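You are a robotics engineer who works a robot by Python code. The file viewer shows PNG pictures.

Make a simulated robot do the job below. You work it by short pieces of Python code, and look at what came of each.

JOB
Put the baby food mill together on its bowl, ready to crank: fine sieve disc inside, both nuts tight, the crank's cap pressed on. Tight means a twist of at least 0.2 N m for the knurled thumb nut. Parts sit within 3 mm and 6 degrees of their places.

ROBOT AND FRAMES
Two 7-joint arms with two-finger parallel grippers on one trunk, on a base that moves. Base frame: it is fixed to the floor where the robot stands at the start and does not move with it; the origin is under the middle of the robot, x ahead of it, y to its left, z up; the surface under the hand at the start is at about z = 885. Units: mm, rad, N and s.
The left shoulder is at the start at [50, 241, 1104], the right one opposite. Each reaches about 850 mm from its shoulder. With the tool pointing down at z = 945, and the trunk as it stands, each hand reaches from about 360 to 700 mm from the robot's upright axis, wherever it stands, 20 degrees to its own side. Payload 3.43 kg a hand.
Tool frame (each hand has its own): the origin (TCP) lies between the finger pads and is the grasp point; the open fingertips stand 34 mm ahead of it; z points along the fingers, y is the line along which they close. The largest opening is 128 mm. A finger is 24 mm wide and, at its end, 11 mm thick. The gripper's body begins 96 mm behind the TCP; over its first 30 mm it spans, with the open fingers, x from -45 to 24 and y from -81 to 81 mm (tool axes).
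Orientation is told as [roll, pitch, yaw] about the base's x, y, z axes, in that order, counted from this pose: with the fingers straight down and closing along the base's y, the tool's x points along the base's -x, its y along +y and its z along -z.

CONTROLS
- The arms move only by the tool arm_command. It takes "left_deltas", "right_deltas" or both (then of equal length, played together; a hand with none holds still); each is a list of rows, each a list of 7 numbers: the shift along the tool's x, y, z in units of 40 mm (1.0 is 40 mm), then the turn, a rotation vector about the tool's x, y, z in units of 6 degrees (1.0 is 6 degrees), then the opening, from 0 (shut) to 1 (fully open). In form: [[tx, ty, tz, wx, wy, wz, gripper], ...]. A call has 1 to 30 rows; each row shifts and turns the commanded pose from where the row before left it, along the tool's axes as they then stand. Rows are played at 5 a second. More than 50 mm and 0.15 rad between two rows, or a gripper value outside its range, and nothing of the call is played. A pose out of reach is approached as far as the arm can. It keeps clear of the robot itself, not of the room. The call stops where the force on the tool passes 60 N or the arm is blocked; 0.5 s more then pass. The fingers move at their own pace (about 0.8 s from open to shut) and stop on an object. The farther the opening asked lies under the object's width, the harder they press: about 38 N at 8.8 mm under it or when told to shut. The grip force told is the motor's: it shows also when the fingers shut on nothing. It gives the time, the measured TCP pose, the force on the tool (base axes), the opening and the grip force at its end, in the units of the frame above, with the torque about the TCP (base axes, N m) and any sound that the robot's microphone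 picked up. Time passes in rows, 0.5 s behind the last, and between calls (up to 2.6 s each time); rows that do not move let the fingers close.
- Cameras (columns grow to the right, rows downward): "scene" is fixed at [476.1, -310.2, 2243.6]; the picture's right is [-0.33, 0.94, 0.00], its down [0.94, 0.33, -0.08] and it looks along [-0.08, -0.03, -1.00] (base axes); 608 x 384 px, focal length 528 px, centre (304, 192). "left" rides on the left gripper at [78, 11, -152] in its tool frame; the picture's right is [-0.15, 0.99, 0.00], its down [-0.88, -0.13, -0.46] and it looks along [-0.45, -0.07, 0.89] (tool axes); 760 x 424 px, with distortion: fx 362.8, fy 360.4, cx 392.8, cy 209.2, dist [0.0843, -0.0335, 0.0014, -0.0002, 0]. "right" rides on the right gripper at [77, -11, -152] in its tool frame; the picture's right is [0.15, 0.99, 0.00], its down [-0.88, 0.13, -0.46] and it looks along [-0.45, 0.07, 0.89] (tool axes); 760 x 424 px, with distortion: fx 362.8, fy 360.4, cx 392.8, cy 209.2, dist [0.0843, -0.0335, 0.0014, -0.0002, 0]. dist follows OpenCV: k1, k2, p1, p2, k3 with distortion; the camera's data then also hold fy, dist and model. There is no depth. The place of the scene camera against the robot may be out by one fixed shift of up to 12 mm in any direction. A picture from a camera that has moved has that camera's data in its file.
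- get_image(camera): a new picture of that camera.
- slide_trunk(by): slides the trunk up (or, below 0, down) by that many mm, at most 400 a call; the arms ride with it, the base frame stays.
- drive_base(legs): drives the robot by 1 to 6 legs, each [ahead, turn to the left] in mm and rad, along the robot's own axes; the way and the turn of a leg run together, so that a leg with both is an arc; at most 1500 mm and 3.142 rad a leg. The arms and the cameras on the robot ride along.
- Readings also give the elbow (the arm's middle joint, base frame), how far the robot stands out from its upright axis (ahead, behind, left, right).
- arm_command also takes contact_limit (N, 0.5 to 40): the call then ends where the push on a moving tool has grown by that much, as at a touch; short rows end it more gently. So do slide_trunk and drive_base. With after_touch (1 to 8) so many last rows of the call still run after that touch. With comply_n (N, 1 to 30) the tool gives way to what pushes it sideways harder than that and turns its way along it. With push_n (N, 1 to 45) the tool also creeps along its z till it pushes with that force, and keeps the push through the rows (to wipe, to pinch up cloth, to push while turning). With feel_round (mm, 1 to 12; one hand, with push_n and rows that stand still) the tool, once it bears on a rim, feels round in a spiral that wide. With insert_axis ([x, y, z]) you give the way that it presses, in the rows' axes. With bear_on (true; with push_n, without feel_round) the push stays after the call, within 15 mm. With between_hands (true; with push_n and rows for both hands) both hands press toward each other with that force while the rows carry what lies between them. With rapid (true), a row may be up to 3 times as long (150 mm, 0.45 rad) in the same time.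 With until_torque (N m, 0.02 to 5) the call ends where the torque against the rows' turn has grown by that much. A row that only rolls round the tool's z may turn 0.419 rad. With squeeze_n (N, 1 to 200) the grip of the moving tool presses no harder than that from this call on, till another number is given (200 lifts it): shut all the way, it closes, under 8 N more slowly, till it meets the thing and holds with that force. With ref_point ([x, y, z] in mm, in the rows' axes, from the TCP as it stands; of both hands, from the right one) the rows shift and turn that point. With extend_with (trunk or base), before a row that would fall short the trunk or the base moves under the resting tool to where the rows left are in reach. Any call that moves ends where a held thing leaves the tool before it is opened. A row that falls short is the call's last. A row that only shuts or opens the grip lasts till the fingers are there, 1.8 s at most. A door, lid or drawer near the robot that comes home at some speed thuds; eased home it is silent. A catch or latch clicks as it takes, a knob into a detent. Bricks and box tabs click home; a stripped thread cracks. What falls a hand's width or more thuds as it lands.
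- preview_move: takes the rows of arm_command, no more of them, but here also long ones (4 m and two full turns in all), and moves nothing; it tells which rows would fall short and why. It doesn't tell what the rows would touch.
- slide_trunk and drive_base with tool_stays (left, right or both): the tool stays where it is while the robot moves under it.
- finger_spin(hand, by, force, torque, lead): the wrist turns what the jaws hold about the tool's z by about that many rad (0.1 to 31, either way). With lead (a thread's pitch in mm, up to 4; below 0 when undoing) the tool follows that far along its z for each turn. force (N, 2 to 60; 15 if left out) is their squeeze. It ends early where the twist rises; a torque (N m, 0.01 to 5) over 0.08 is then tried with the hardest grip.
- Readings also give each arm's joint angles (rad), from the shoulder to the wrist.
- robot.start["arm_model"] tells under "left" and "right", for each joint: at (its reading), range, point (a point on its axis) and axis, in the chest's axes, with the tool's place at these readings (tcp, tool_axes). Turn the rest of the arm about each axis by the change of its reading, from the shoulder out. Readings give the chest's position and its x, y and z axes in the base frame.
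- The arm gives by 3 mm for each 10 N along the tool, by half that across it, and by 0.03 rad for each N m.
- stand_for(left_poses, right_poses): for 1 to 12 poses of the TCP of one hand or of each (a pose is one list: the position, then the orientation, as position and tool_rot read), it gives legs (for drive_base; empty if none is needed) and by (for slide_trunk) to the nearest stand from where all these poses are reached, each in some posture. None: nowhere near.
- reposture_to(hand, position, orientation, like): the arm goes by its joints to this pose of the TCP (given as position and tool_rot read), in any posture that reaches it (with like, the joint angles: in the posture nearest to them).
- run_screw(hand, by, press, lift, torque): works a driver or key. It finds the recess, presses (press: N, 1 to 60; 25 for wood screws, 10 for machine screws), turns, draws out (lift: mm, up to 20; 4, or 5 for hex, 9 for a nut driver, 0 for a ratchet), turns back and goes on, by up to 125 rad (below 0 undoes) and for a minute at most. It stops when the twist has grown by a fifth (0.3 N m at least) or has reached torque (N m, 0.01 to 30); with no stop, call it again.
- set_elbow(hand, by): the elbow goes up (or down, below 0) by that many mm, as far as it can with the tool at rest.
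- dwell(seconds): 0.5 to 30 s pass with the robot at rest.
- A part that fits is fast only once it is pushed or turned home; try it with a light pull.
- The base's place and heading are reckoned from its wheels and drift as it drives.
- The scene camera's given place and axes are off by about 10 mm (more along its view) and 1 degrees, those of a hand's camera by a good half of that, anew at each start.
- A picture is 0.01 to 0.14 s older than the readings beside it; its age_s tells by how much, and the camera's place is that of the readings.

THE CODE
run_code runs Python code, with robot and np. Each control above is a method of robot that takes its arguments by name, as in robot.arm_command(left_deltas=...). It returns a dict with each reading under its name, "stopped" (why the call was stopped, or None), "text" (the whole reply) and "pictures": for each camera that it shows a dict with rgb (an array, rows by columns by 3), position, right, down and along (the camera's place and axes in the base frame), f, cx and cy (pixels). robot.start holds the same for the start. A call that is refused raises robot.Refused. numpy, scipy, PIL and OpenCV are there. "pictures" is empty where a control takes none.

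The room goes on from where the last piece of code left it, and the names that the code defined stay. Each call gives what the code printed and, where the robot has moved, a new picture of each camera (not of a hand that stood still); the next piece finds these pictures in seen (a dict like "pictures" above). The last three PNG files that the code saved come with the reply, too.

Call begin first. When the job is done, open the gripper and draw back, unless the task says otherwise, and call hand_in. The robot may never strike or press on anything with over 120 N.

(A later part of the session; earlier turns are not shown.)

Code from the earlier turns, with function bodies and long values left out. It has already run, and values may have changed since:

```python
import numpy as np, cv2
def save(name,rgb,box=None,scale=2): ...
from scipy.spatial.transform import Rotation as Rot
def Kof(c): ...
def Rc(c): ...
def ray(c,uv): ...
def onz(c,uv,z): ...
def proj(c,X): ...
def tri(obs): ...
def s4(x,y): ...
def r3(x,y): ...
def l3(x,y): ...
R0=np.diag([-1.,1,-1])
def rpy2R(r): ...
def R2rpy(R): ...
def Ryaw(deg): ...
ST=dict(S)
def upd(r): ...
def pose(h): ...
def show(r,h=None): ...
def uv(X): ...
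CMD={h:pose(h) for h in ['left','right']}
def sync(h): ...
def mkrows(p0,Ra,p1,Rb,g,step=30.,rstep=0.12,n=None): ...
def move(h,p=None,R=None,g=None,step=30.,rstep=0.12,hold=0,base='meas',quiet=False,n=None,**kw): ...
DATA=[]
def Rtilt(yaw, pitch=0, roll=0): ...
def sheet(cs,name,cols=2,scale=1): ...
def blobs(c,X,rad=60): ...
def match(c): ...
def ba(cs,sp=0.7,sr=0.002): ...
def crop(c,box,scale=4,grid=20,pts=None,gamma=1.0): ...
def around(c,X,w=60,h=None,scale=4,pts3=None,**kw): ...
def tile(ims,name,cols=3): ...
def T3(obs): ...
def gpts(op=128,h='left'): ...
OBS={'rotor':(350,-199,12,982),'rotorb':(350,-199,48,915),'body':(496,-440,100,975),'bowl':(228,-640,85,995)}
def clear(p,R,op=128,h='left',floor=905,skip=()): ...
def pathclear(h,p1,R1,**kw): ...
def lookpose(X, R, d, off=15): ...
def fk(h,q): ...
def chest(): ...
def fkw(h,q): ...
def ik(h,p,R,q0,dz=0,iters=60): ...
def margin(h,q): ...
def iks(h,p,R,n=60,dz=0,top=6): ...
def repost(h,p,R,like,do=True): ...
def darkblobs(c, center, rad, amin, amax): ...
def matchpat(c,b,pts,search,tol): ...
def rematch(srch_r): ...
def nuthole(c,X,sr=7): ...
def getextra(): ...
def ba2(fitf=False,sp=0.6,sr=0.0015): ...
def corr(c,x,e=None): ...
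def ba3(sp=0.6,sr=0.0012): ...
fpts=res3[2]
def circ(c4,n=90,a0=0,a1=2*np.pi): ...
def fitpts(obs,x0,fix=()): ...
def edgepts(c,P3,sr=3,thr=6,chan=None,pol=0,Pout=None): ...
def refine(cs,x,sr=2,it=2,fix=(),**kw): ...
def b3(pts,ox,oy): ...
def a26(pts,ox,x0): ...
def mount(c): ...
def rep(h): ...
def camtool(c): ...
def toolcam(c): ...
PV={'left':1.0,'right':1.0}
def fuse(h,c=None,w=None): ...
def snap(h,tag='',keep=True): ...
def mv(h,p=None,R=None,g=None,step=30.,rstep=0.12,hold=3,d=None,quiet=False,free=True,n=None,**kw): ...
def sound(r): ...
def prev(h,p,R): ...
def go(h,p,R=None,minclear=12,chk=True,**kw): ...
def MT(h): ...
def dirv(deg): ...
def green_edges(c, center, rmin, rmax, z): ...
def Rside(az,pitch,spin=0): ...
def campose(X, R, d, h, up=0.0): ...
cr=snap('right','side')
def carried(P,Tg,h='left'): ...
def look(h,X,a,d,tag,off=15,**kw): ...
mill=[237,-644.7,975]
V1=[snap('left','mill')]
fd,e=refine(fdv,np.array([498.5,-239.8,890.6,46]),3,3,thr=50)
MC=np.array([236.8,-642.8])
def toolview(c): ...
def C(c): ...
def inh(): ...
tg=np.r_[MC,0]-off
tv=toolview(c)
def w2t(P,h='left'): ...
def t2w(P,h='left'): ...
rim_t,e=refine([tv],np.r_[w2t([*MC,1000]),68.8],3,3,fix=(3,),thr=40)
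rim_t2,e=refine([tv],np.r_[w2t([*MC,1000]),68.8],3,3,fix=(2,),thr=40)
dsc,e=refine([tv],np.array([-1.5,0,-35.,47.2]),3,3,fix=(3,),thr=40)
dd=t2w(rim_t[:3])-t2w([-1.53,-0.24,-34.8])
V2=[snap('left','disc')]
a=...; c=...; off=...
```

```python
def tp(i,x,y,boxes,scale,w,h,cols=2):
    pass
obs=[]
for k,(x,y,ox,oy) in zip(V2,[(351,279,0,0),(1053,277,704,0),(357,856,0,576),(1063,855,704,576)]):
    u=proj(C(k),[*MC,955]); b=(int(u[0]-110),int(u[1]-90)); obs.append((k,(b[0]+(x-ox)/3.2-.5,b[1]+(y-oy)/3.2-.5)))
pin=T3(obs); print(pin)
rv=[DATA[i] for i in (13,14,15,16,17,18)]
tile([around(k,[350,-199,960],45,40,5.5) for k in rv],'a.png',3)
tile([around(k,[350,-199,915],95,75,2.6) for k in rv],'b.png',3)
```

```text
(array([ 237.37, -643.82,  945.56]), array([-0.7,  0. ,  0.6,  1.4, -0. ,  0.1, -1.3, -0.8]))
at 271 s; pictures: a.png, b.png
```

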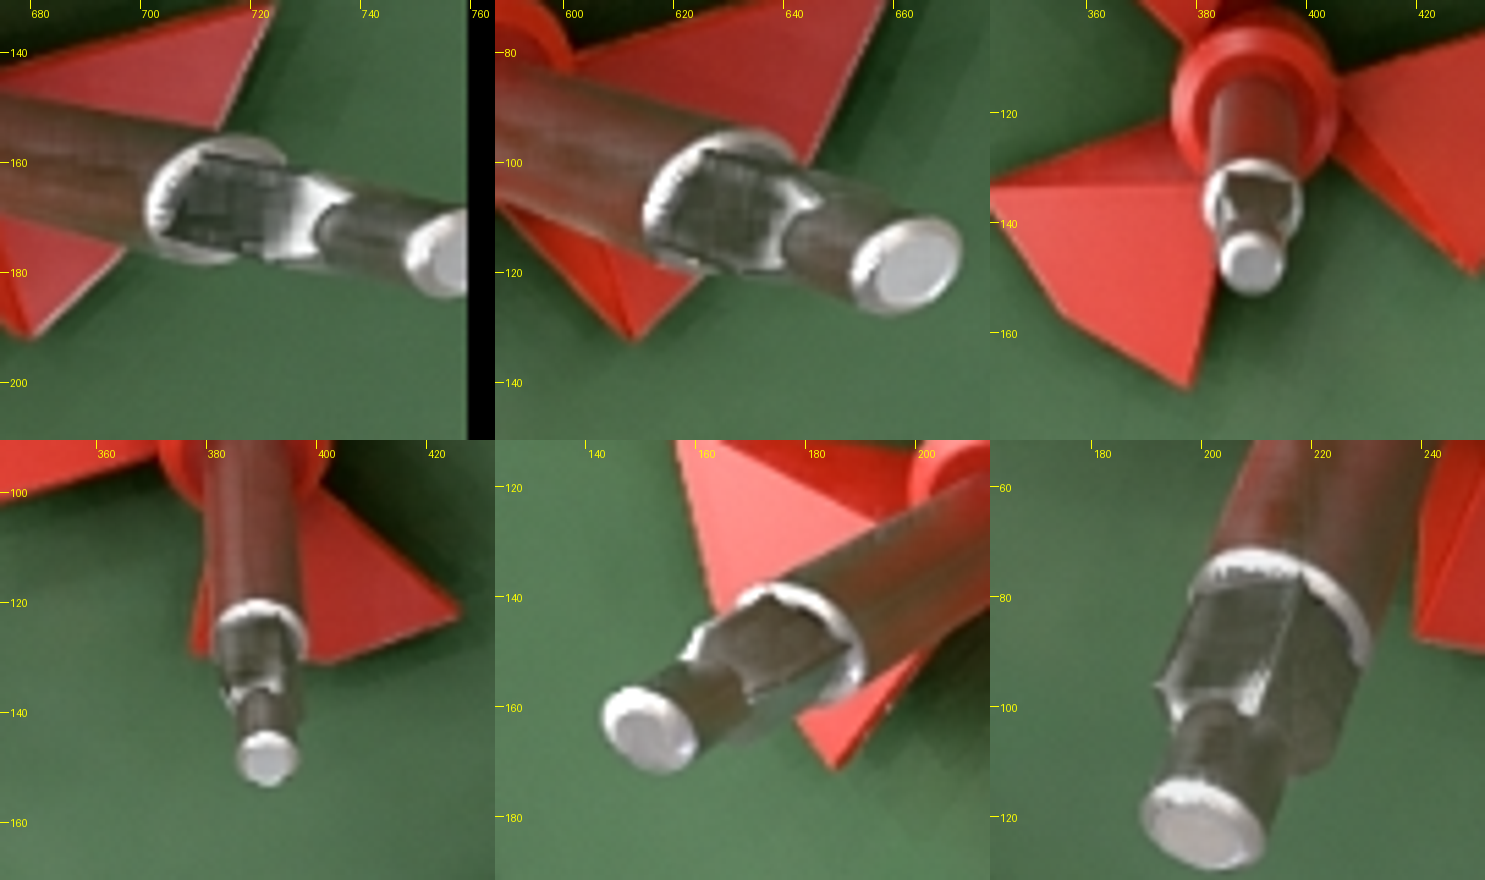

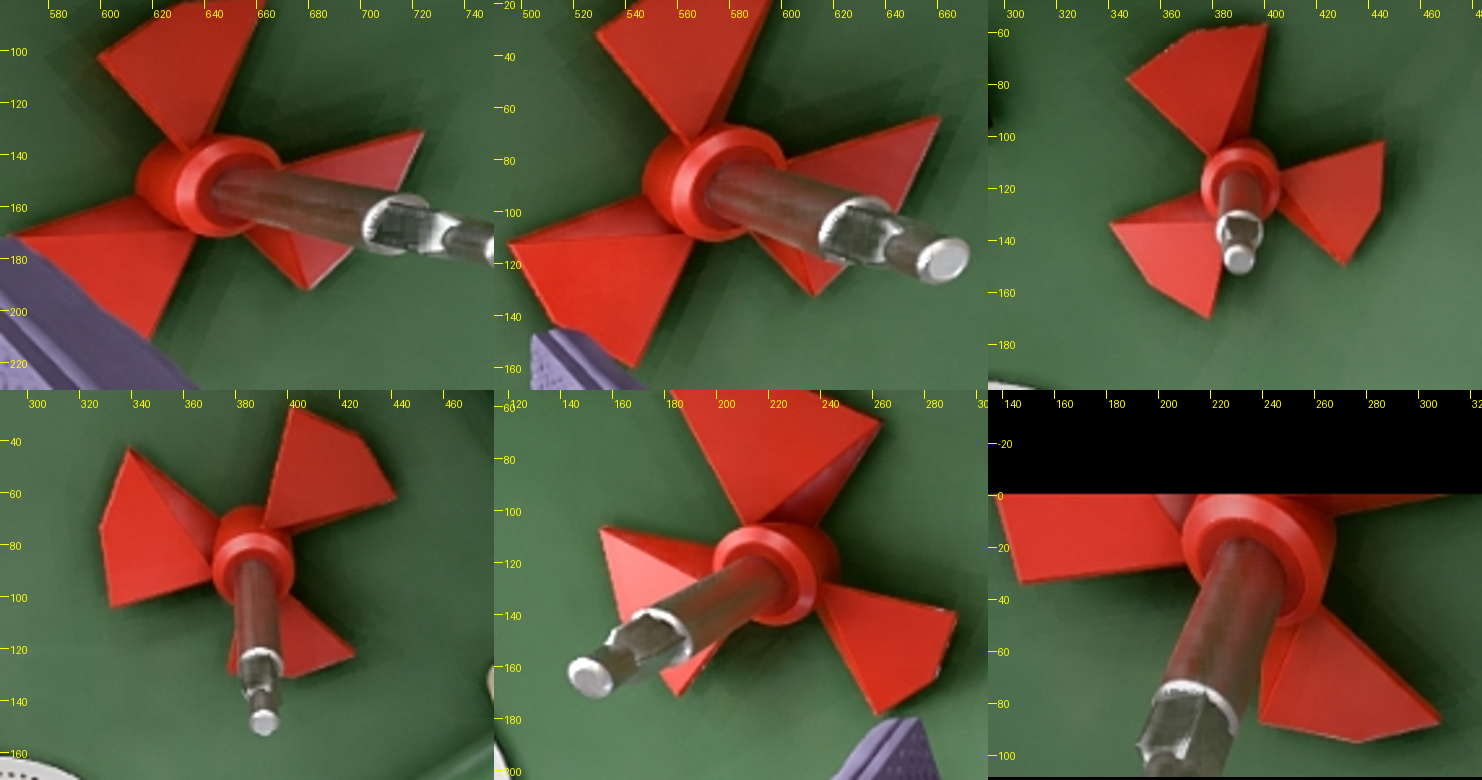

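```python
def pick(k,X,w,h,scale,x,y):
    u=proj(C(k),X); return (k,(int(u[0]-w)+x/scale-.5,int(u[1]-h)+y/scale-.5))
Xr=[350,-199,960]
f=lambda i,x,y: pick(rv[i],Xr,45,40,5.5,x-495*(i%3),y-440*(i//3))
tip=T3([f(1,910,268),f(2,1252,267),f(3,267,762),f(4,645,734),f(5,1200,831)]);print('tip',tip)
g=lambda i,x,y: pick(rv[i],[350,-199,915],95,75,2.6,x-494*(i%3),y-390*(i//3))
b1=T3([g(0,424,131),g(1,941,117),g(2,1384,141),g(3,396,499),g(4,957,614)]);print('blade a',b1)
b2=T3([g(0,308,290),g(1,815,296),g(2,1344,265),g(4,877,714)]);print('blade b',b2)
b3_=T3([g(1,509,244),g(2,1110,224),g(4,600,527),g(3,110,607)]);print('blade c',b3_)
b4=T3([g(0,98,58),g(1,596,35),g(2,1127,79),g(3,128,447)]);print('blade d',b4)
RX=tip[0][:2]
def sq(cxy,z,a,th,n=12):
    cs=[np.r_[cxy,z]+a/np.sqrt(2)*dirv(th+45+90*i) for i in range(5)]
    return np.vstack([np.linspace(cs[i],cs[i+1],n,endpoint=False) for i in range(4)])
c1=onz(C(rv[2]),f(2,1224,170)[1],955);c2=onz(C(rv[2]),f(2,1291,183)[1],955);print(c1,c2,np.degrees(np.arctan2(*(c2-c1)[1::-1])),np.linalg.norm(c2-c1))
th=np.degrees(np.arctan2(*(c2-c1)[1::-1]))
tile([around(k,Xr,45,40,5.5,pts3=[circ([*RX,953,6],40),sq(RX,954,8,th),sq(RX,966,8,th),circ([*RX,tip[0][2]-1,3.5],30)]) for k in rv],'a.png',3)
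# disc height from the outer ring of holes
rr=np.linalg.norm(fpts[:,:2]-fd[:2],axis=1); Rout=np.median(rr[rr>37.5]); print('outer ring',Rout)
for k in V2:
    g_=cv2.cvtColor(np.asarray(k['rgb']),cv2.COLOR_RGB2GRAY).astype(np.float32)
    bg=cv2.morphologyEx(g_,cv2.MORPH_CLOSE,cv2.getStructuringElement(cv2.MORPH_ELLIPSE,(7,7))); d=1-g_/np.maximum(bg,1)
    n,lab,st,ce=cv2.connectedComponentsWithStats((d>0.4).astype(np.uint8))
    ce=ce[(st[:,4]>1)&(st[:,4]<30)]; W=onz(C(k),ce,937.5); r_=np.linalg.norm(W[:,:2]-pin[0][:2],axis=1)
    u=ce[np.abs(r_-Rout)<2]; print(len(u),fitpts([(k,u)],[*pin[0][:2],937.5,Rout],fix=(3,)))
```

```text
tip (array([ 350.23, -197.84,  977.96]), array([ 0.1,  0.4, -0.1, -0.6, -0.2, -0.1,  0.1,  0.1, -0.1,  0.3]))
blade a (array([ 357.92, -157.39,  898.3 ]), array([-14. ,  -9.8, -12.8, -12. ,  -8.4,  -9.3, -13.2,  48.1,  -4.6,
       -13.5]))
blade b (array([ 393.8 , -189.07,  891.57]), array([-0.1,  0.2, -0.1, -0.3,  0.2, -0.2, -0.2,  0.2]))
blade c (array([ 337.26, -233.78,  922.35]), array([ 25.9,   7.1,   2.7,   7.5, -18.8,  13. ,  13.2, -34.8]))
blade d (array([ 305.33, -217.02,  926.52]), array([  3. ,  15.5,  -6.4,  18.4, -17.8,  15.7,  46.8,  -7.7]))
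[ 344.55 -197.72  955.  ] [ 350.83 -192.43  955.  ] 40.14689036303115 8.210680035969032
outer ring 39.08709952288372
47 (array([ 236.26, -643.84,  936.84,   39.09]), np.float64(0.0560544745249949))
54 (array([ 235.68, -644.4 ,  936.86,   39.09]), np.float64(0.07682373631379846))
58 (array([ 236.72, -643.31,  936.9 ,   39.09]), np.float64(0.06753333072794732))
53 (array([ 237.57, -643.02,  936.09,   39.09]), np.float64(0.08215317394141053))
at 271 s; pictures: a.png
```

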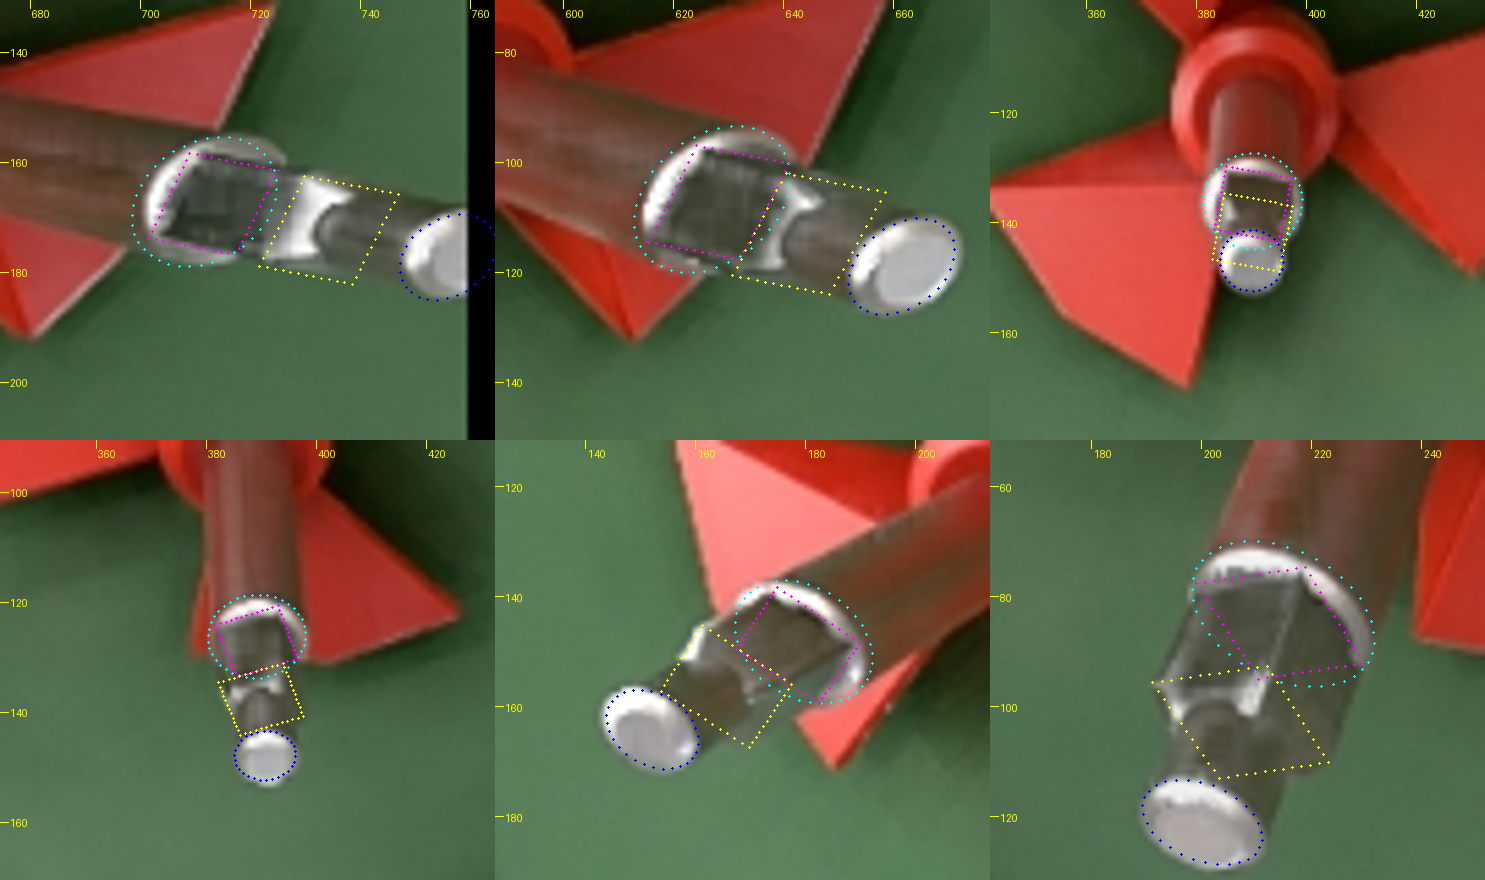

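```python
MC=np.array([236.6,-643.6])
go('left',[300,-480,1110],Ryaw(0),g=40/128)
go('left',[350.2,-197.9,1060],Ryaw(0),chk=False)
mv('left',[350.2,-197.9,1020],Ryaw(0),step=15)
upd(robot.dwell(seconds=0.5)); c=snap('left','rotorpre')
tile([around(c,[*RX,940],100,80,5,pts3=[circ([*RX,953,6],40),sq(RX,954,8,th),circ([*RX,977,3.5],30),circ([*RX,909,12],60),circ([*RX,891.5,44.4],120)])],'a.png',1)
```

```text
l t 273.3 cmd [ 300.05 -479.68 1110.18] [0.02 0.04 0.06] meas [300.5, -480.0, 1110.3] e [0.1 0.7 0.4] F [0.1, -0.3, 0.2] T [0.02, 0.01, -0.01] op 40.2 gf 0.0 |  | []
l t 276.0 cmd [ 347.05 -196.43 1061.73] [0.04 0.03 0.01] meas [346.9, -197.1, 1060.4] e [-3.15  1.47  1.73] F [-0.5, 0.1, 0.1] T [-0.01, 0.02, 0.01] op 40.2 gf 0.2 |  | []
l t 277.3 cmd [ 350.64 -198.51 1019.45] [ 0.02  0.   -0.01] meas [351.5, -199.4, 1019.1] e [ 0.84 -1.18 -1.06] F [-0.1, 0.0, -0.9] T [-0.01, 0.0, 0.01] op 40.2 gf 0.0 |  | []
at 278 s; pictures: scene, left, a.png
```

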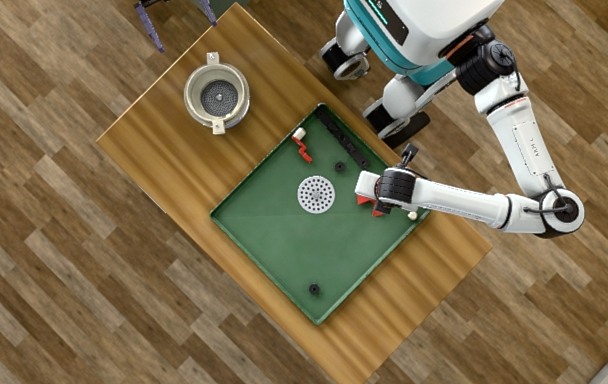

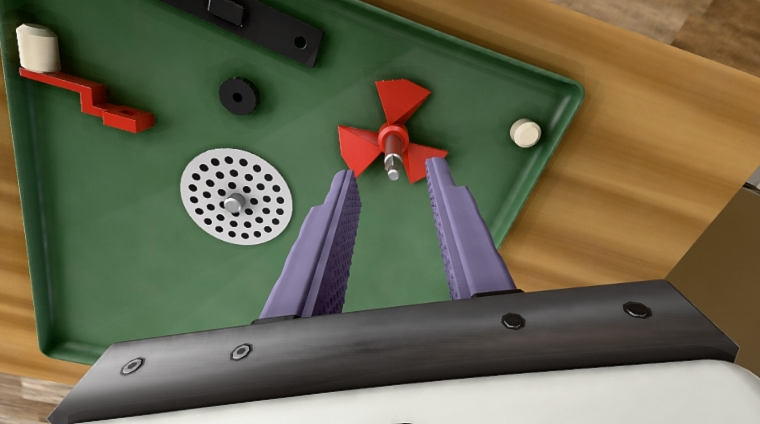

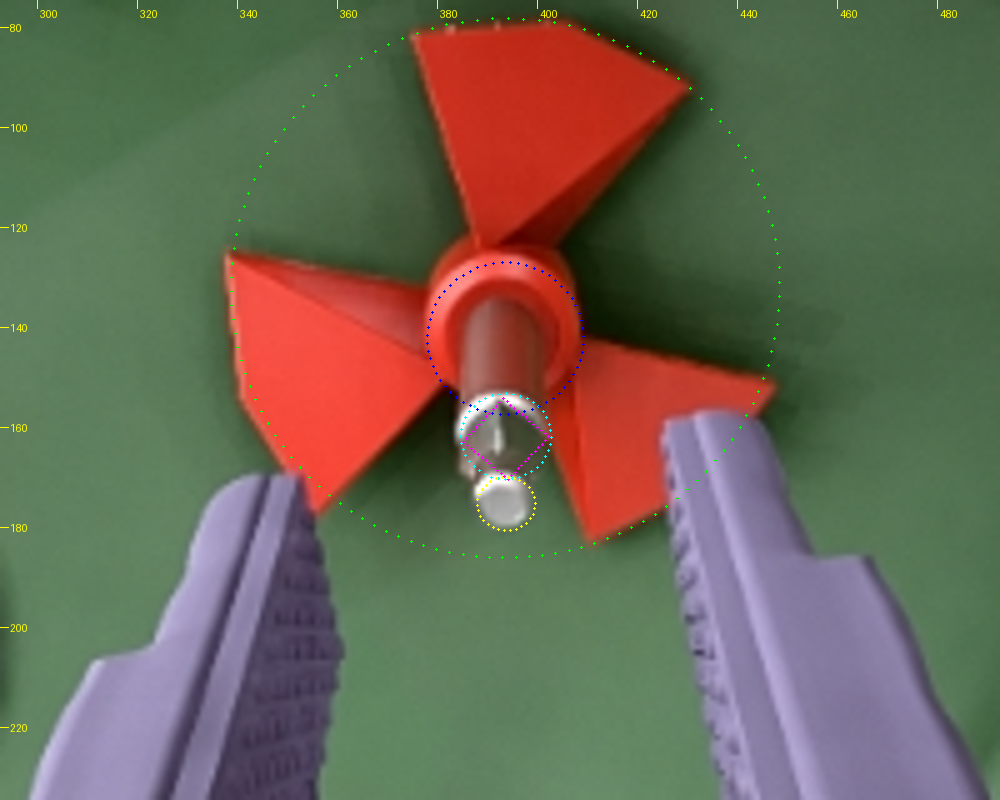

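```python
mv('left',[350.0,-198.1,985],Ryaw(0),step=8,g=30/128)
mv('left',[350.0,-198.1,956],Ryaw(0),step=4,contact_limit=4)
upd(robot.dwell(seconds=0.5)); c0=snap('left','rotorpre')
mv('left',g=0,hold=7,free=False); Tg=CMD['left']
mv('left',d=[0,0,6],step=2)
mv('left',d=[0,0,14],step=4)
upd(robot.dwell(seconds=0.5)); c=snap('left','rotorheld')
def rotm(x,y,z0,th):
    return [circ([x,y,z0+64,6],40),sq([x,y],z0+65,8,th),circ([x,y,z0+88,3.5],30),circ([x,y,z0+20,12],60),circ([x,y,z0+2.5,44.4],120)]
tile([around(toolview(k),[0,0,-30],90,80,4,pts3=rotm(0,0,-67,40)) for k in (c0,c)],'a.png',2)
```

```text
l t 279.5 cmd [ 353.31 -199.02  983.13] [ 0.03  0.03 -0.01] meas [352.9, -199.0, 983.7] e [ 3.31 -0.92 -1.87] F [-0.6, 0.7, 0.2] T [-0.01, -0.02, 0.01] op 30.2 gf 0.3 |  | []
l t 281.7 cmd [ 349.72 -198.57  956.58] [0.03 0.04 0.01] meas [348.2, -198.8, 957.2] e [-0.53 -0.91  1.12] F [0.6, 0.9, -0.1] T [0.03, 0.0, 0.0] op 30.2 gf 0.0 |  | []
l t 284.4 cmd [ 349.72 -198.57  956.58] [0.03 0.04 0.01] meas [348.3, -198.8, 957.4] e None F [0.3, 0.3, 0.1] T [-0.01, 0.03, 0.01] op 11.0 gf 38.3 |  | []
l t 285.7 cmd [ 349.28 -198.66  962.88] [ 0.02  0.04 -0.  ] meas [349.0, -199.4, 963.6] e [-1.17 -0.23  0.8 ] F [-0.3, -0.3, -0.4] T [-0.01, -0.01, 0.01] op 11.0 gf 38.6 |  | []
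l t 287.2 cmd [ 349.67 -198.61  976.55] [0.04 0.05 0.  ] meas [350.1, -199.2, 975.9] e [ 1.29  0.13 -1.11] F [-0.2, -1.2, -0.6] T [-0.01, -0.02, 0.04] op 11.0 gf 37.8 |  | []
at 288 s; pictures: scene, left, a.png
```

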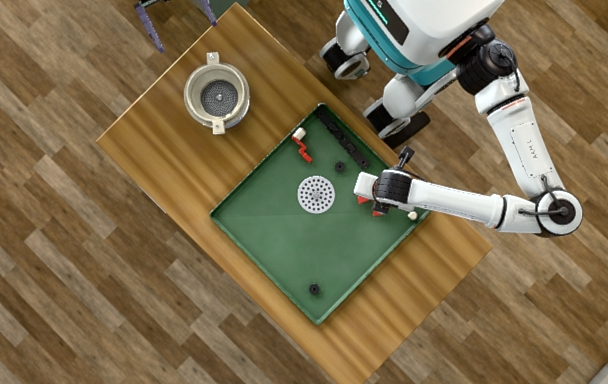

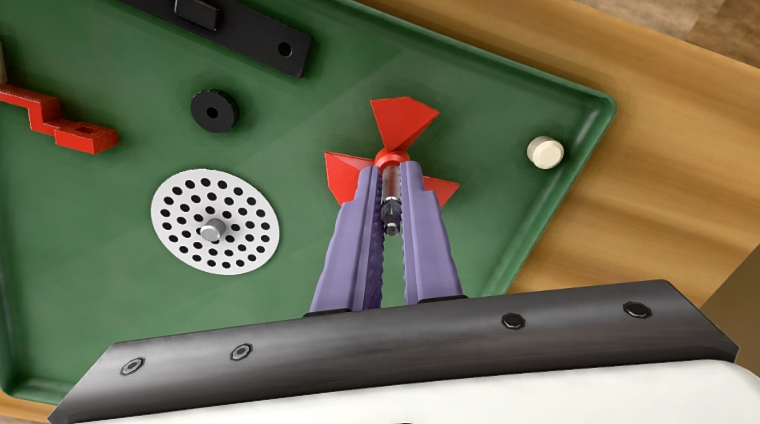

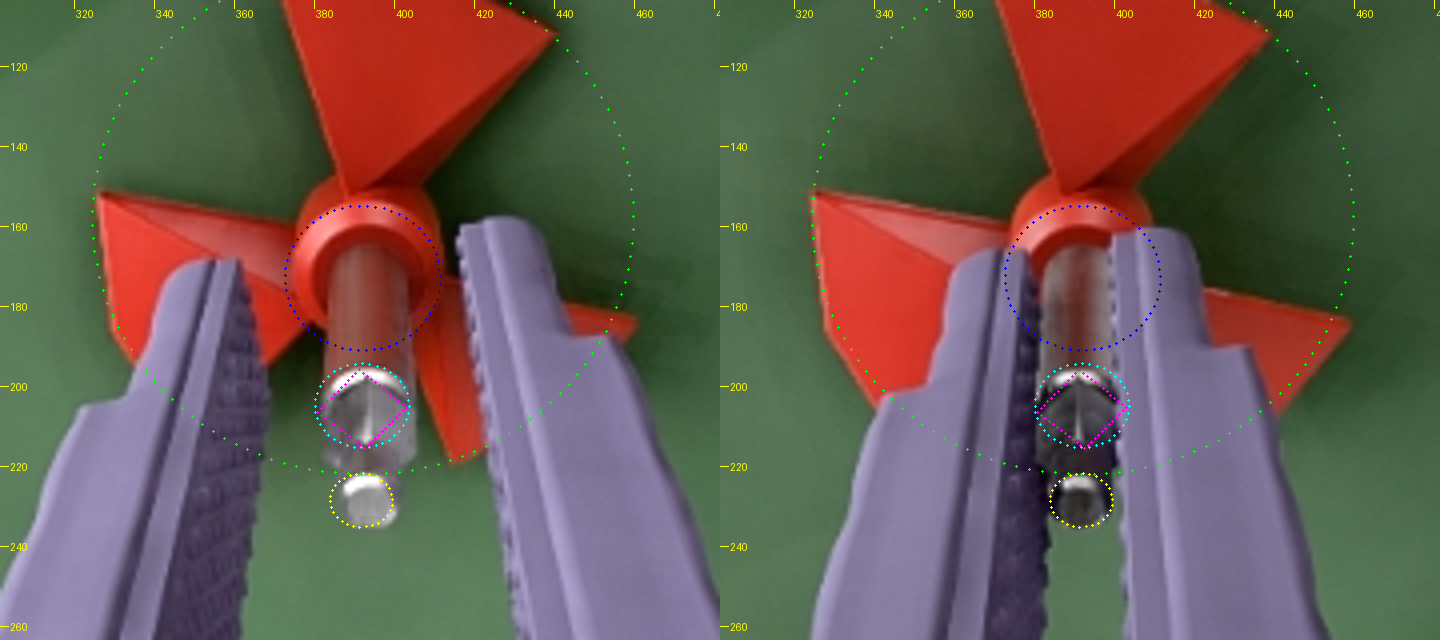

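```python
_fuse=fuse
def fuse(h,c=None,w=None):
    def meas(c):
        p,R=pose(h); pc,Rc_=camtool(c); return 0.3*p+0.7*pc, Rot.from_matrix(np.array([R,Rc_])).mean().as_matrix()
    p0,Ra=CMD[h]; p,R=meas(c)
    if np.linalg.norm(p-p0)>1.8:
        upd(robot.dwell(seconds=1.0)); p,R=meas(snap(h,keep=False))
    var=0.4; k=PV[h]/(PV[h]+var)
    if np.linalg.norm(p-p0)>5: k=1.0; PV[h]=var
    else: PV[h]*=(1-k)
    CMD[h]=(p0+k*(p-p0),Ra@Rot.from_rotvec(Rot.from_matrix(Ra.T@R).as_rotvec()*max(k,0.5)).as_matrix())
    return p-p0
mv('left',[350,-198,1110],step=12)
go('left',[*MC,1110],Ryaw(20),step=15,chk=False)
mv('left',[*MC,1050],Ryaw(20),step=10)
mv('left',[*MC,1026],Ryaw(20),step=5)
def millrel(c,z=999.5):
    tv=toolview(c); x0=np.r_[w2t([*MC,z],c['hand']),68.8]
    a,e=refine([tv],x0,3,3,fix=(3,),thr=40); b,e2=refine([tv],x0,3,3,fix=(2,),thr=40)
    return a,e,b,e2
upd(robot.dwell(seconds=0.5)); c=snap('left','rotorover'); a,e,b,e2=millrel(c); print(a,e,b,e2,t2w(a[:3]),t2w(b[:3]))
cr=snap('right','rotorover')
tile([around(toolview(c),[0,0,-40],150,115,3,pts3=rotm(0,0,-67,40)+[circ(a,120)]),around(cr,[*MC,1010],90,70,5)],'a.png',2)
```

```text
l t 290.8 cmd [ 349.83 -197.94 1109.75] [ 0.04  0.06 -0.  ] meas [348.5, -197.9, 1109.3] e [-0.65  0.25 -0.95] F [-0.4, -0.2, -1.3] T [-0.01, 0.02, -0.03] op 11.0 gf 38.0 |  | []
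Traceback (most recent call last):
  File "code54", line 15, in <module>
    go('left',[*MC,1110],Ryaw(20),step=15,chk=False)
    ~~^^^^^^^^^^^^^^^^^^^^^^^^^^^^^^^^^^^^^^^^^^^^^^
  File "code30", line 68, in go
    if 'every row' not in t: raise Exception('REACH '+t)
                             ^^^^^^^^^^^^^^^^^^^^^^^^^^^
Exception: REACH left hand would fall short: row 12 (row 12: the arm would meet the robot's body; short by 4.0 mm and 0.0 rad; no clear posture reaches the last pose from here; it does with the base 100.0 mm ahead and 0.0 to the left; it does with the tool turned by [-0.244, -0.087, 0.0] rad about the base axes; with extend_with the robot looks for a place from which the rows are in reach)
at 291 s; pictures: scene, left
```

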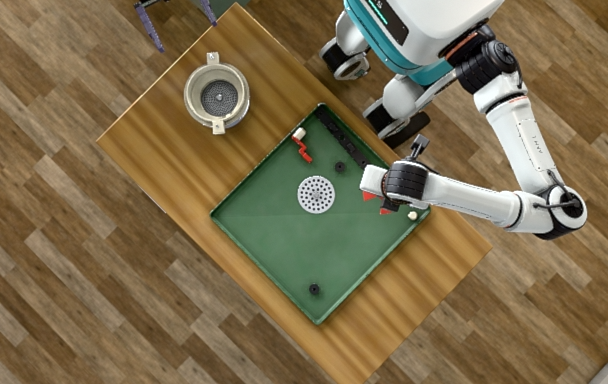

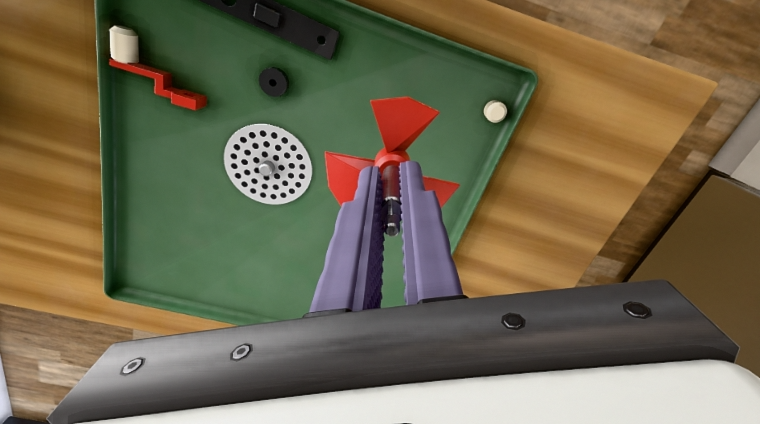

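```python
go('left',[290,-480,1095],Ryaw(20),step=15,chk=False)
go('left',[*MC,1090],Ryaw(20),step=12,chk=False)
mv('left',[*MC,1050],Ryaw(20),step=10)
mv('left',[*MC,1026],Ryaw(20),step=5)
def millrel(c,z=999.5):
    tv=toolview(c); x0=np.r_[w2t([*MC,z],c['hand']),68.8]
    a,e=refine([tv],x0,3,3,fix=(3,),thr=40); b,e2=refine([tv],x0,3,3,fix=(2,),thr=40)
    return a,e,b,e2
upd(robot.dwell(seconds=0.5)); c=snap('left','rotorover'); a,e,b,e2=millrel(c); print(a,e,b,e2,t2w(a[:3]),t2w(b[:3]))
cr=snap('right','rotorover')
tile([around(toolview(c),[0,0,-40],150,115,3,pts3=rotm(0,0,-67,40)+[circ(a,120)]),around(cr,[*MC,1010],90,70,5)],'a.png',2)
```

```text
l t 295.7 cmd [ 289.74 -480.07 1095.18] [ 0.04 -0.06 20.03] meas [289.6, -479.8, 1095.9] e [-0.5  -0.14  0.35] F [1.3, -0.3, -0.6] T [0.0, -0.02, 0.01] op 11.0 gf 38.2 |  | []
l t 299.4 cmd [ 236.   -643.13 1090.74] [-0.16 -0.07 19.99] meas [234.7, -642.5, 1091.0] e [-1.31  1.02  1.61] F [0.2, 0.1, -1.5] T [-0.02, 0.01, 0.01] op 11.0 gf 37.8 |  | []
l t 302.1 cmd [ 236.05 -643.31 1050.39] [ 0.08 -0.08 19.95] meas [234.7, -643.2, 1051.0] e [-1.66  0.86  1.17] F [-0.6, -0.3, -0.2] T [0.0, -0.03, 0.0] op 11.0 gf 37.9 |  | []
l t 304.8 cmd [ 236.58 -643.54 1026.19] [ 0.09 -0.08 19.97] meas [235.7, -643.5, 1026.9] e [-0.09  0.22  0.7 ] F [-0.3, 0.6, -0.2] T [0.02, -0.05, 0.0] op 11.0 gf 37.7 |  | []
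[  0.39  -0.55 -27.    68.8 ] 0.11284543149002957 [  0.25  -0.53 -26.69  68.69] 0.11197635753825352 [ 237.15 -643.87  999.19] [ 237.01 -643.9   999.5 ]
at 305 s; pictures: scene, left, a.png
```

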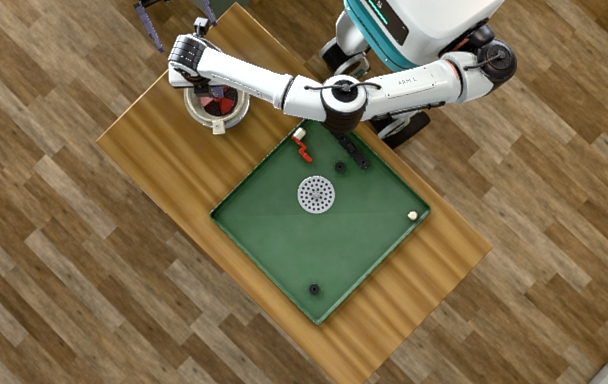

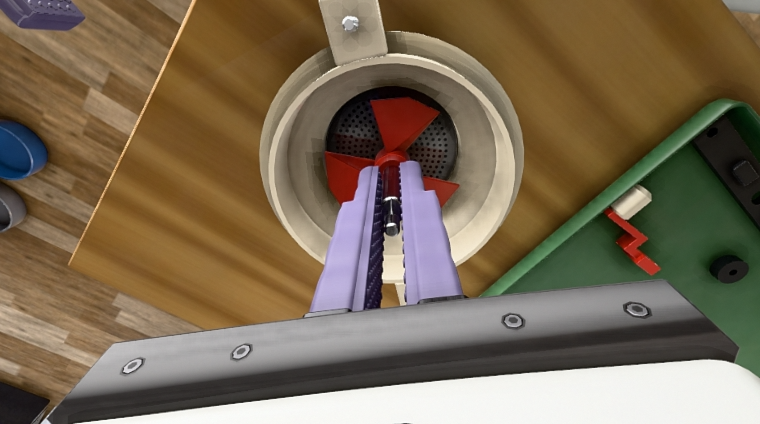

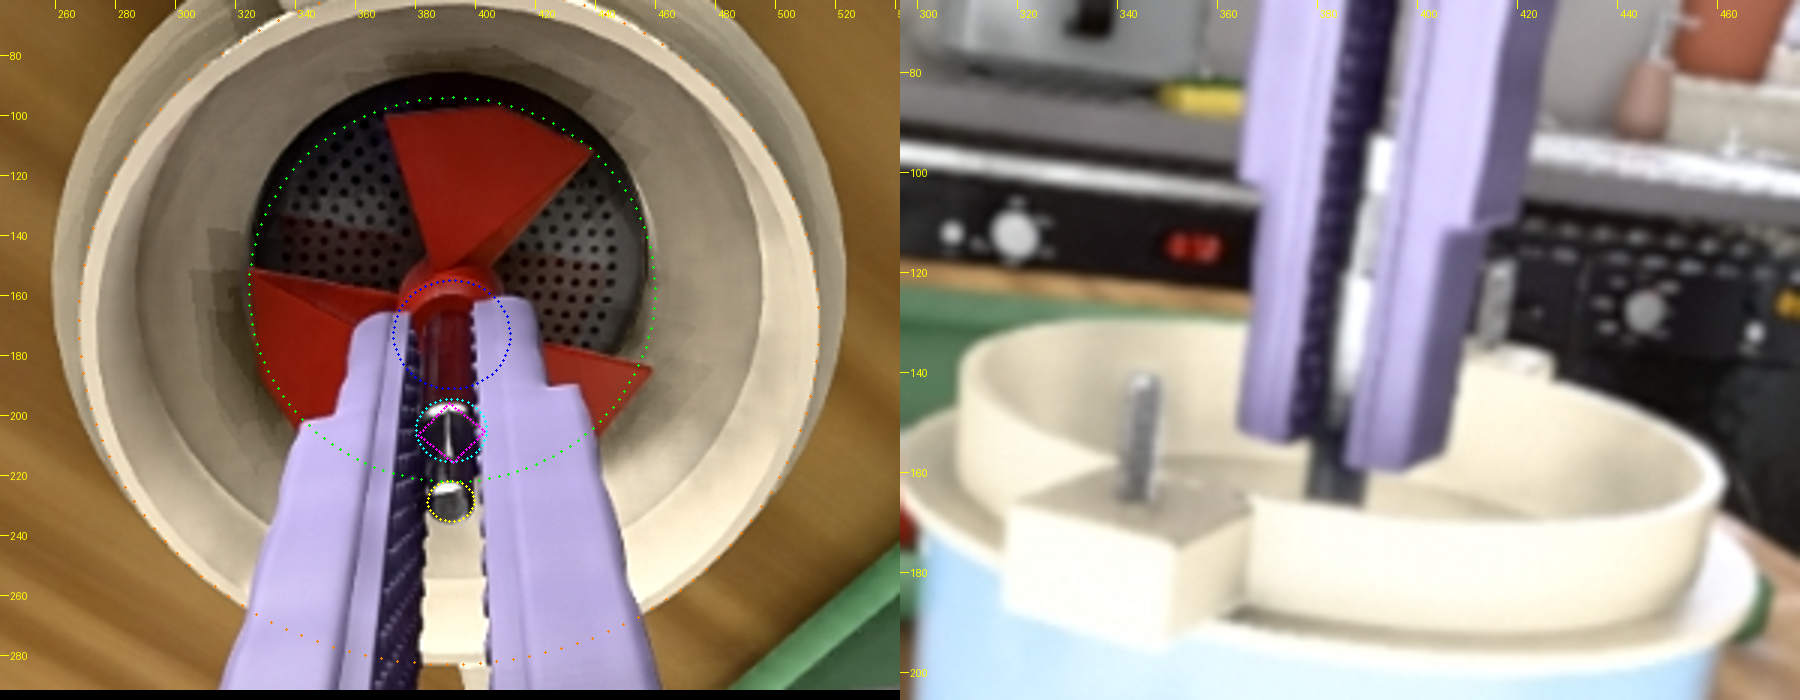

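```python
p=t2w([0.3,-0.25,-3]); mv('left',p,step=2,free=False)
r=mv('left',d=[0,0,-23],step=1.2,contact_limit=4,free=False)
upd(robot.dwell(seconds=1)); show(ST,'left')
c=snap('left','rotorin'); a,e,b,e2=millrel(c); print(a,e,b,e2)
```

```text
l t 306.4 cmd [ 236.94 -643.67 1023.19] [ 0.09 -0.08 19.97] meas [236.0, -643.6, 1024.5] e None F [0.3, -0.4, -0.6] T [0.0, 0.0, -0.01] op 11.0 gf 37.6 |  | []
l t 310.9 cmd [ 236.94 -643.67 1005.8 ] [ 0.09 -0.08 19.97] meas [236.5, -643.8, 1005.8] e None F [-0.2, 0.7, 0.2] T [-0.02, 0.03, 0.01] op 11.0 gf 38.0 | stopped in row 20 (left hand): the force on the tool changed by as much as was asked; the  | []
left t 311.9 p [236.5, -643.8, 1005.9] rpy [-0.1  0.  19.9] F [0.1, 0.3, 0.7] T [-0.05, 0.05, 0.02] op 11.0 gf 37.9 stop: None
[ 0.37 -0.37 -5.58 68.8 ] 0.11551063611064194 [ 0.72 -0.43 -6.3  69.09] 0.11490816245886037
at 312 s; pictures: scene, left
```

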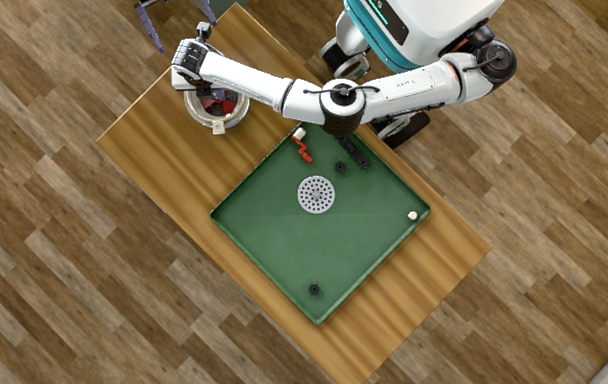

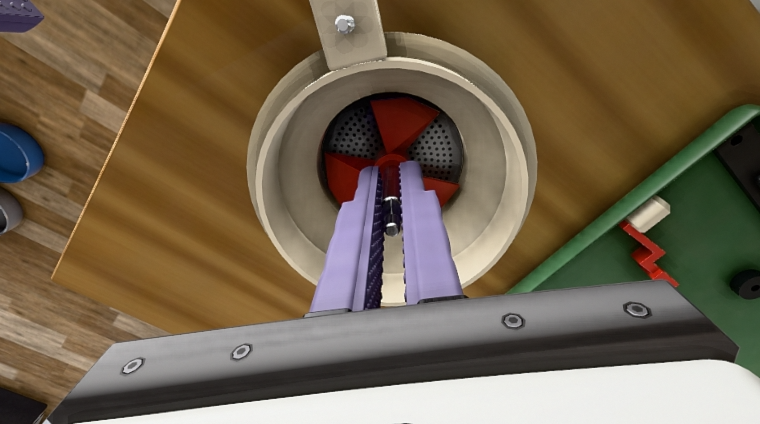

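```python
mv('left',g=34/128,hold=6,free=False)
mv('left',[*MC,1078],step=8)
OBS['shaft']=(*MC,8,1028); OBS.pop('rotor');OBS.pop('rotorb')
mv('left',g=1.0,hold=5)
upd(robot.dwell(seconds=0.5)); V3=[snap('left','rot')]
for a,d,off in [((-20,-10,-10),100,15),((-40,-30,0),100,10),((60,0,-25),100,10),((110,30,0),100,10)]:
    c=look('left',[*MC,1000],a,d,'rot',off)
    if c: V3.append(c)
V3.append(snap('right','rot'))
tile([around(k,[*MC,995],150,125,1.9) for k in V3],'a.png',3)
```

```text
l t 313.6 cmd [ 236.94 -643.67 1005.8 ] [ 0.09 -0.08 19.97] meas [236.4, -643.8, 1005.8] e None F [-0.3, -1.1, 0.1] T [0.0, 0.04, 0.03] op 34.1 gf 0.0 |  | []
l t 316.3 cmd [ 236.31 -643.19 1077.78] [ 0.04 -0.03 19.93] meas [236.3, -643.5, 1078.2] e [-0.55  0.77 -0.41] F [0.3, -0.2, 0.5] T [0.01, 0.01, -0.02] op 34.1 gf 0.0 |  | []
l t 318.9 cmd [ 236.18 -643.06 1077.64] [ 0.03 -0.   19.91] meas [236.2, -643.5, 1078.0] e [-0.35  0.36 -0.39] F [0.2, 0.4, 0.2] T [0.03, 0.0, -0.01] op 127.5 gf 0.1 |  | []
NOT CLEAR (np.float64(11.074793265378048), 'body')
NOT CLEAR (np.float64(10.762991566535481), 'body')
at 324 s; pictures: scene, left, a.png
```

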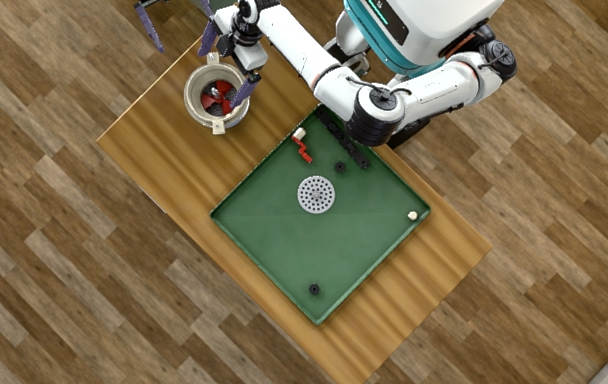

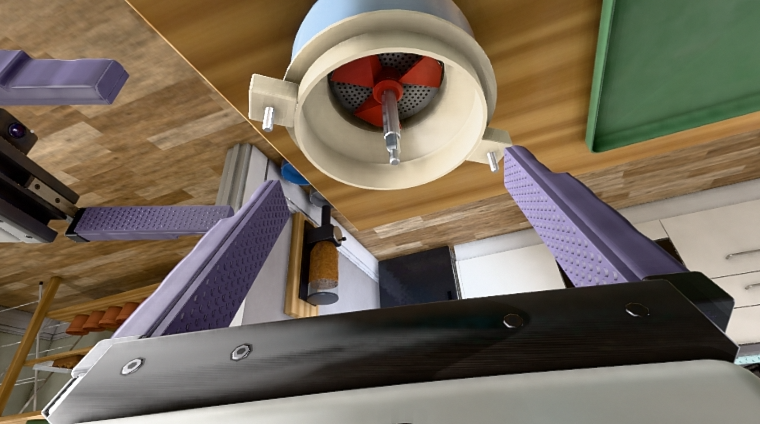

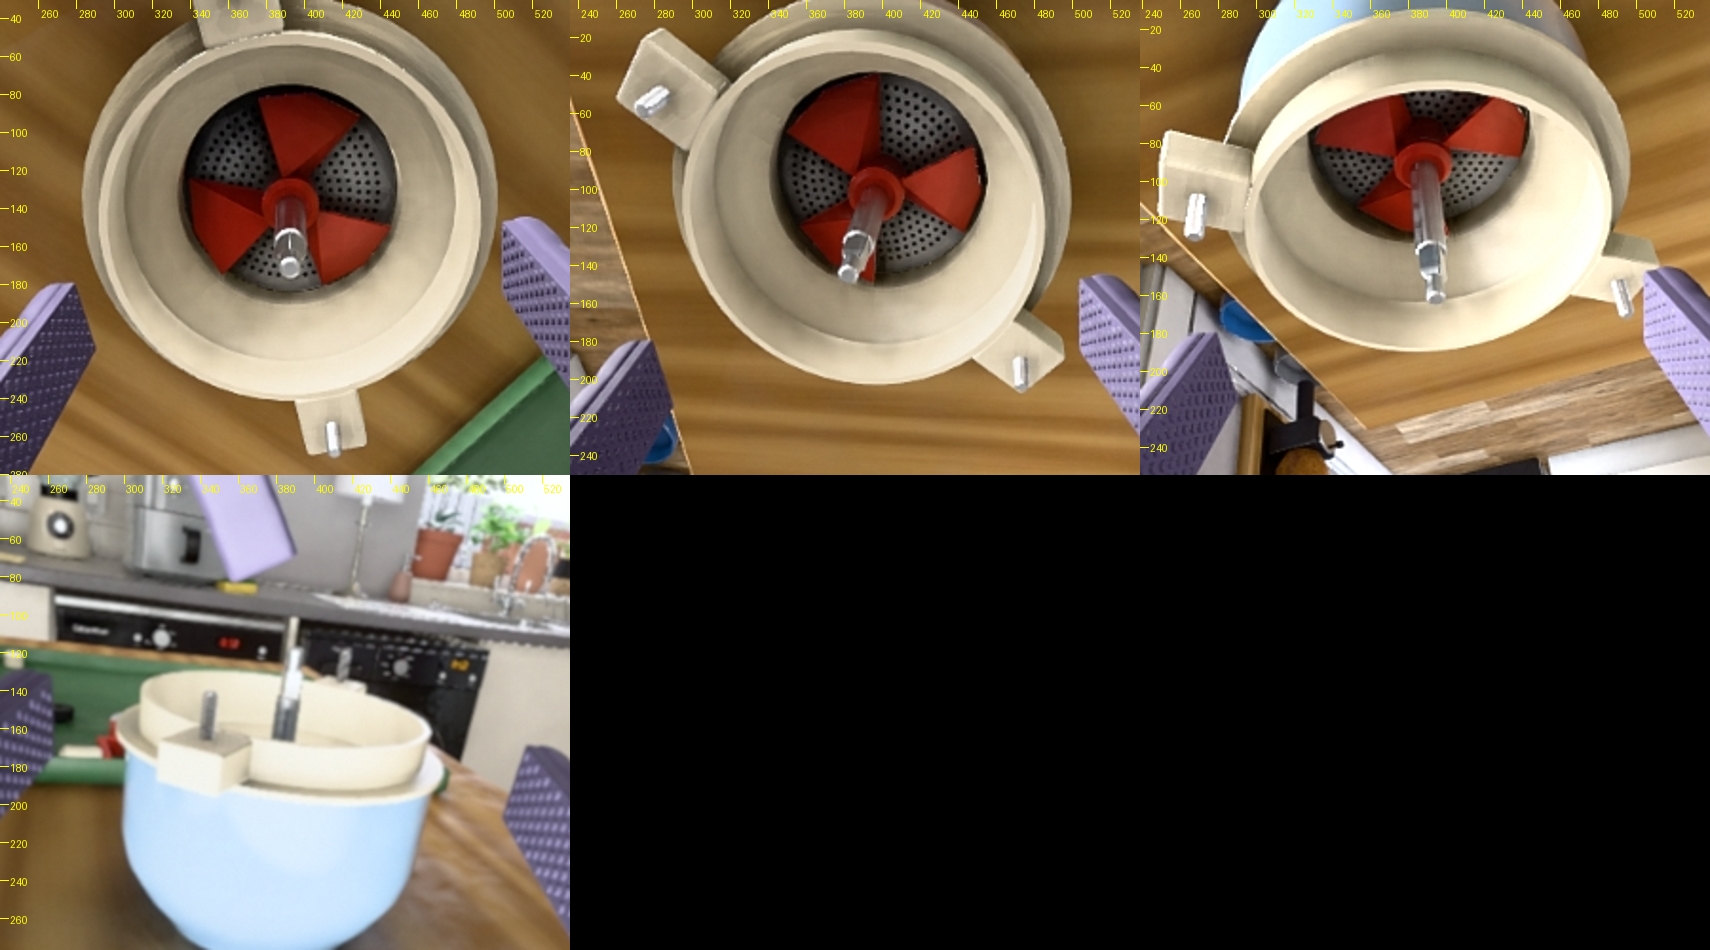

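```python
S1=np.r_[MC+84*dirv(203)[:2],1015.]; S2=np.r_[MC+84*dirv(23)[:2],1015.]; TP=np.r_[MC,1026.]
views=V3+[V2[3],V2[2],V1[0]]
ims=[]
for X in (S1,S2,TP):
    for k in views: ims.append(around(k,X,13,13,8,grid=5,pts3=[X]))
tile(ims,'a.png',len(views))
```

```text
at 324 s; pictures: a.png
```

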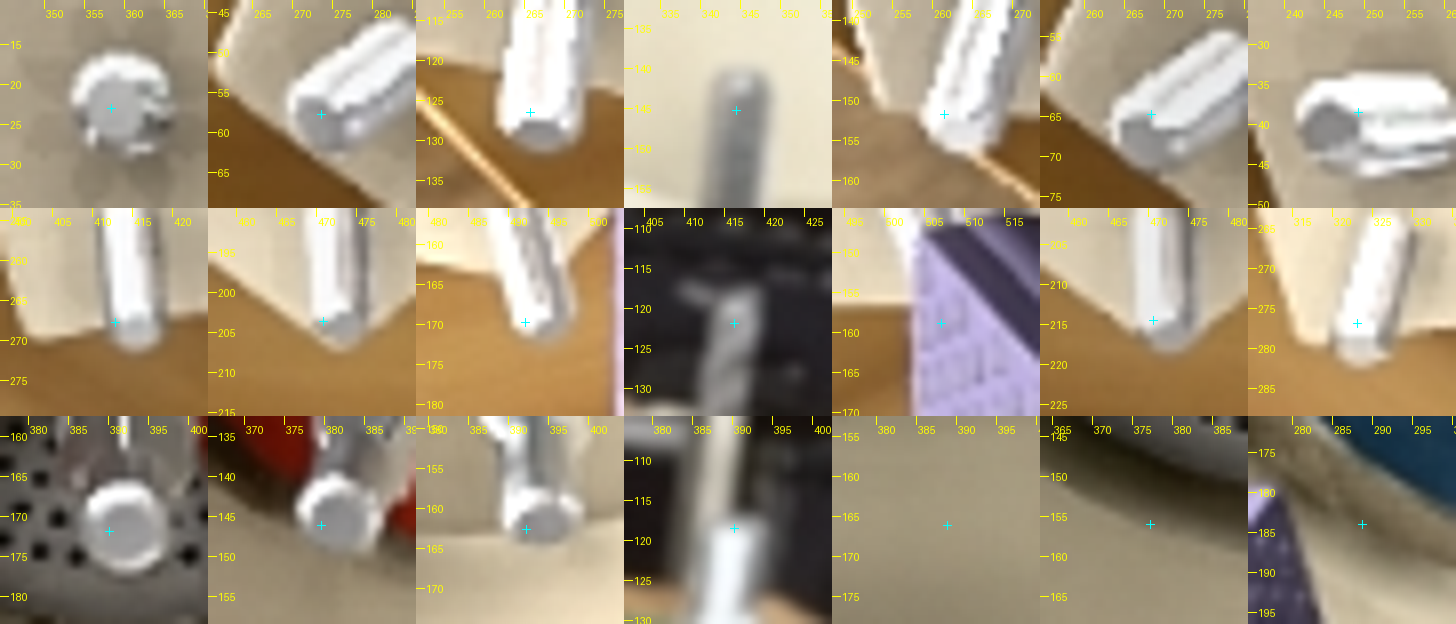

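```python
def pk(j,row,X,x,y): return pick(views[j],X,13,13,8,x-208*j,y-208*row)
s1=T3([pk(0,0,S1,116,107),pk(1,0,S1,321,128),pk(2,0,S1,538,133),pk(3,0,S1,741,76),pk(4,0,S1,954,136),pk(5,0,S1,1139,139),pk(6,0,S1,1331,128)])
s2=T3([pk(0,1,S2,136,335),pk(1,1,S2,339,331),pk(2,1,S2,541,323),pk(3,1,S2,741,290),pk(5,1,S2,1168,335),pk(6,1,S2,1361,349)])
tt=T3([pk(0,2,TP,126,530),pk(1,2,TP,339,522),pk(2,2,TP,543,524),pk(3,2,TP,737,519)])
for x in (s1,s2,tt): print(x)
print(np.linalg.norm(s1[0]-s2[0]),(s1[0]+s2[0])/2,np.degrees(np.arctan2(*(s2[0]-s1[0])[1::-1])))
bv=[DATA[i] for i in (13,14,15,0,5,7)]
hL=T3([(DATA[14],(137.5,78)),(DATA[13],(250.3,143)),(DATA[15],(57,108)),(DATA[5],(162,189))])
hC=T3([(DATA[14],(279.5,61.5)),(DATA[13],(374,128)),(DATA[15],(165.5,96.5)),(DATA[5],(205.5,129.5))])
hR=T3([(DATA[14],(422.5,41.7)),(DATA[13],(501.8,111.3)),(DATA[15],(273,82.5)),(DATA[5],(254.5,59.5))])
for x in (hL,hC,hR): print(x)
print(np.linalg.norm(hL[0]-hR[0]),np.degrees(np.arctan2(*(hR[0]-hL[0])[1::-1])))
```

```text
(array([ 159.92, -676.2 , 1017.77]), array([-0.7,  1.6, -0.8,  0.4, -0.2,  0.9,  0.4,  0.3, -0.9, -0. ,  0.7,
       -0.7,  2.1, -0.3]))
(array([ 313.68, -609.43, 1018.01]), array([-0.6,  0.8, -0.3,  0.5,  0.2,  1.9, -1.4,  1.1, -0.1, -0. ,  0.7,
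       -0.6]))
(array([ 236.91, -642.28, 1026.34]), array([-0.2,  1.3, -0.4,  0.3, -0.4,  0.3, -1.1,  0.5]))
167.63152465904477 [ 236.8  -642.81 1017.89] 23.472045950111198
(array([ 185.31, -396.47,  896.16]), array([-1. ,  0.5,  0.1, -0.1, -0.8, -0. ,  0.6, -0.7]))
(array([ 229.66, -324.41,  896.18]), array([-0.2,  0.6,  0.3,  0.7, -0.8, -0.9,  0.3, -0.3]))
(array([ 273.25, -252.38,  895.54]), array([ 0.1,  0.2, -0.1,  0.4, -0.2, -0.3, -0. , -0.2]))
168.81049241584773 58.60496312342061
at 324 s; pictures: none, as the robot has not moved
```

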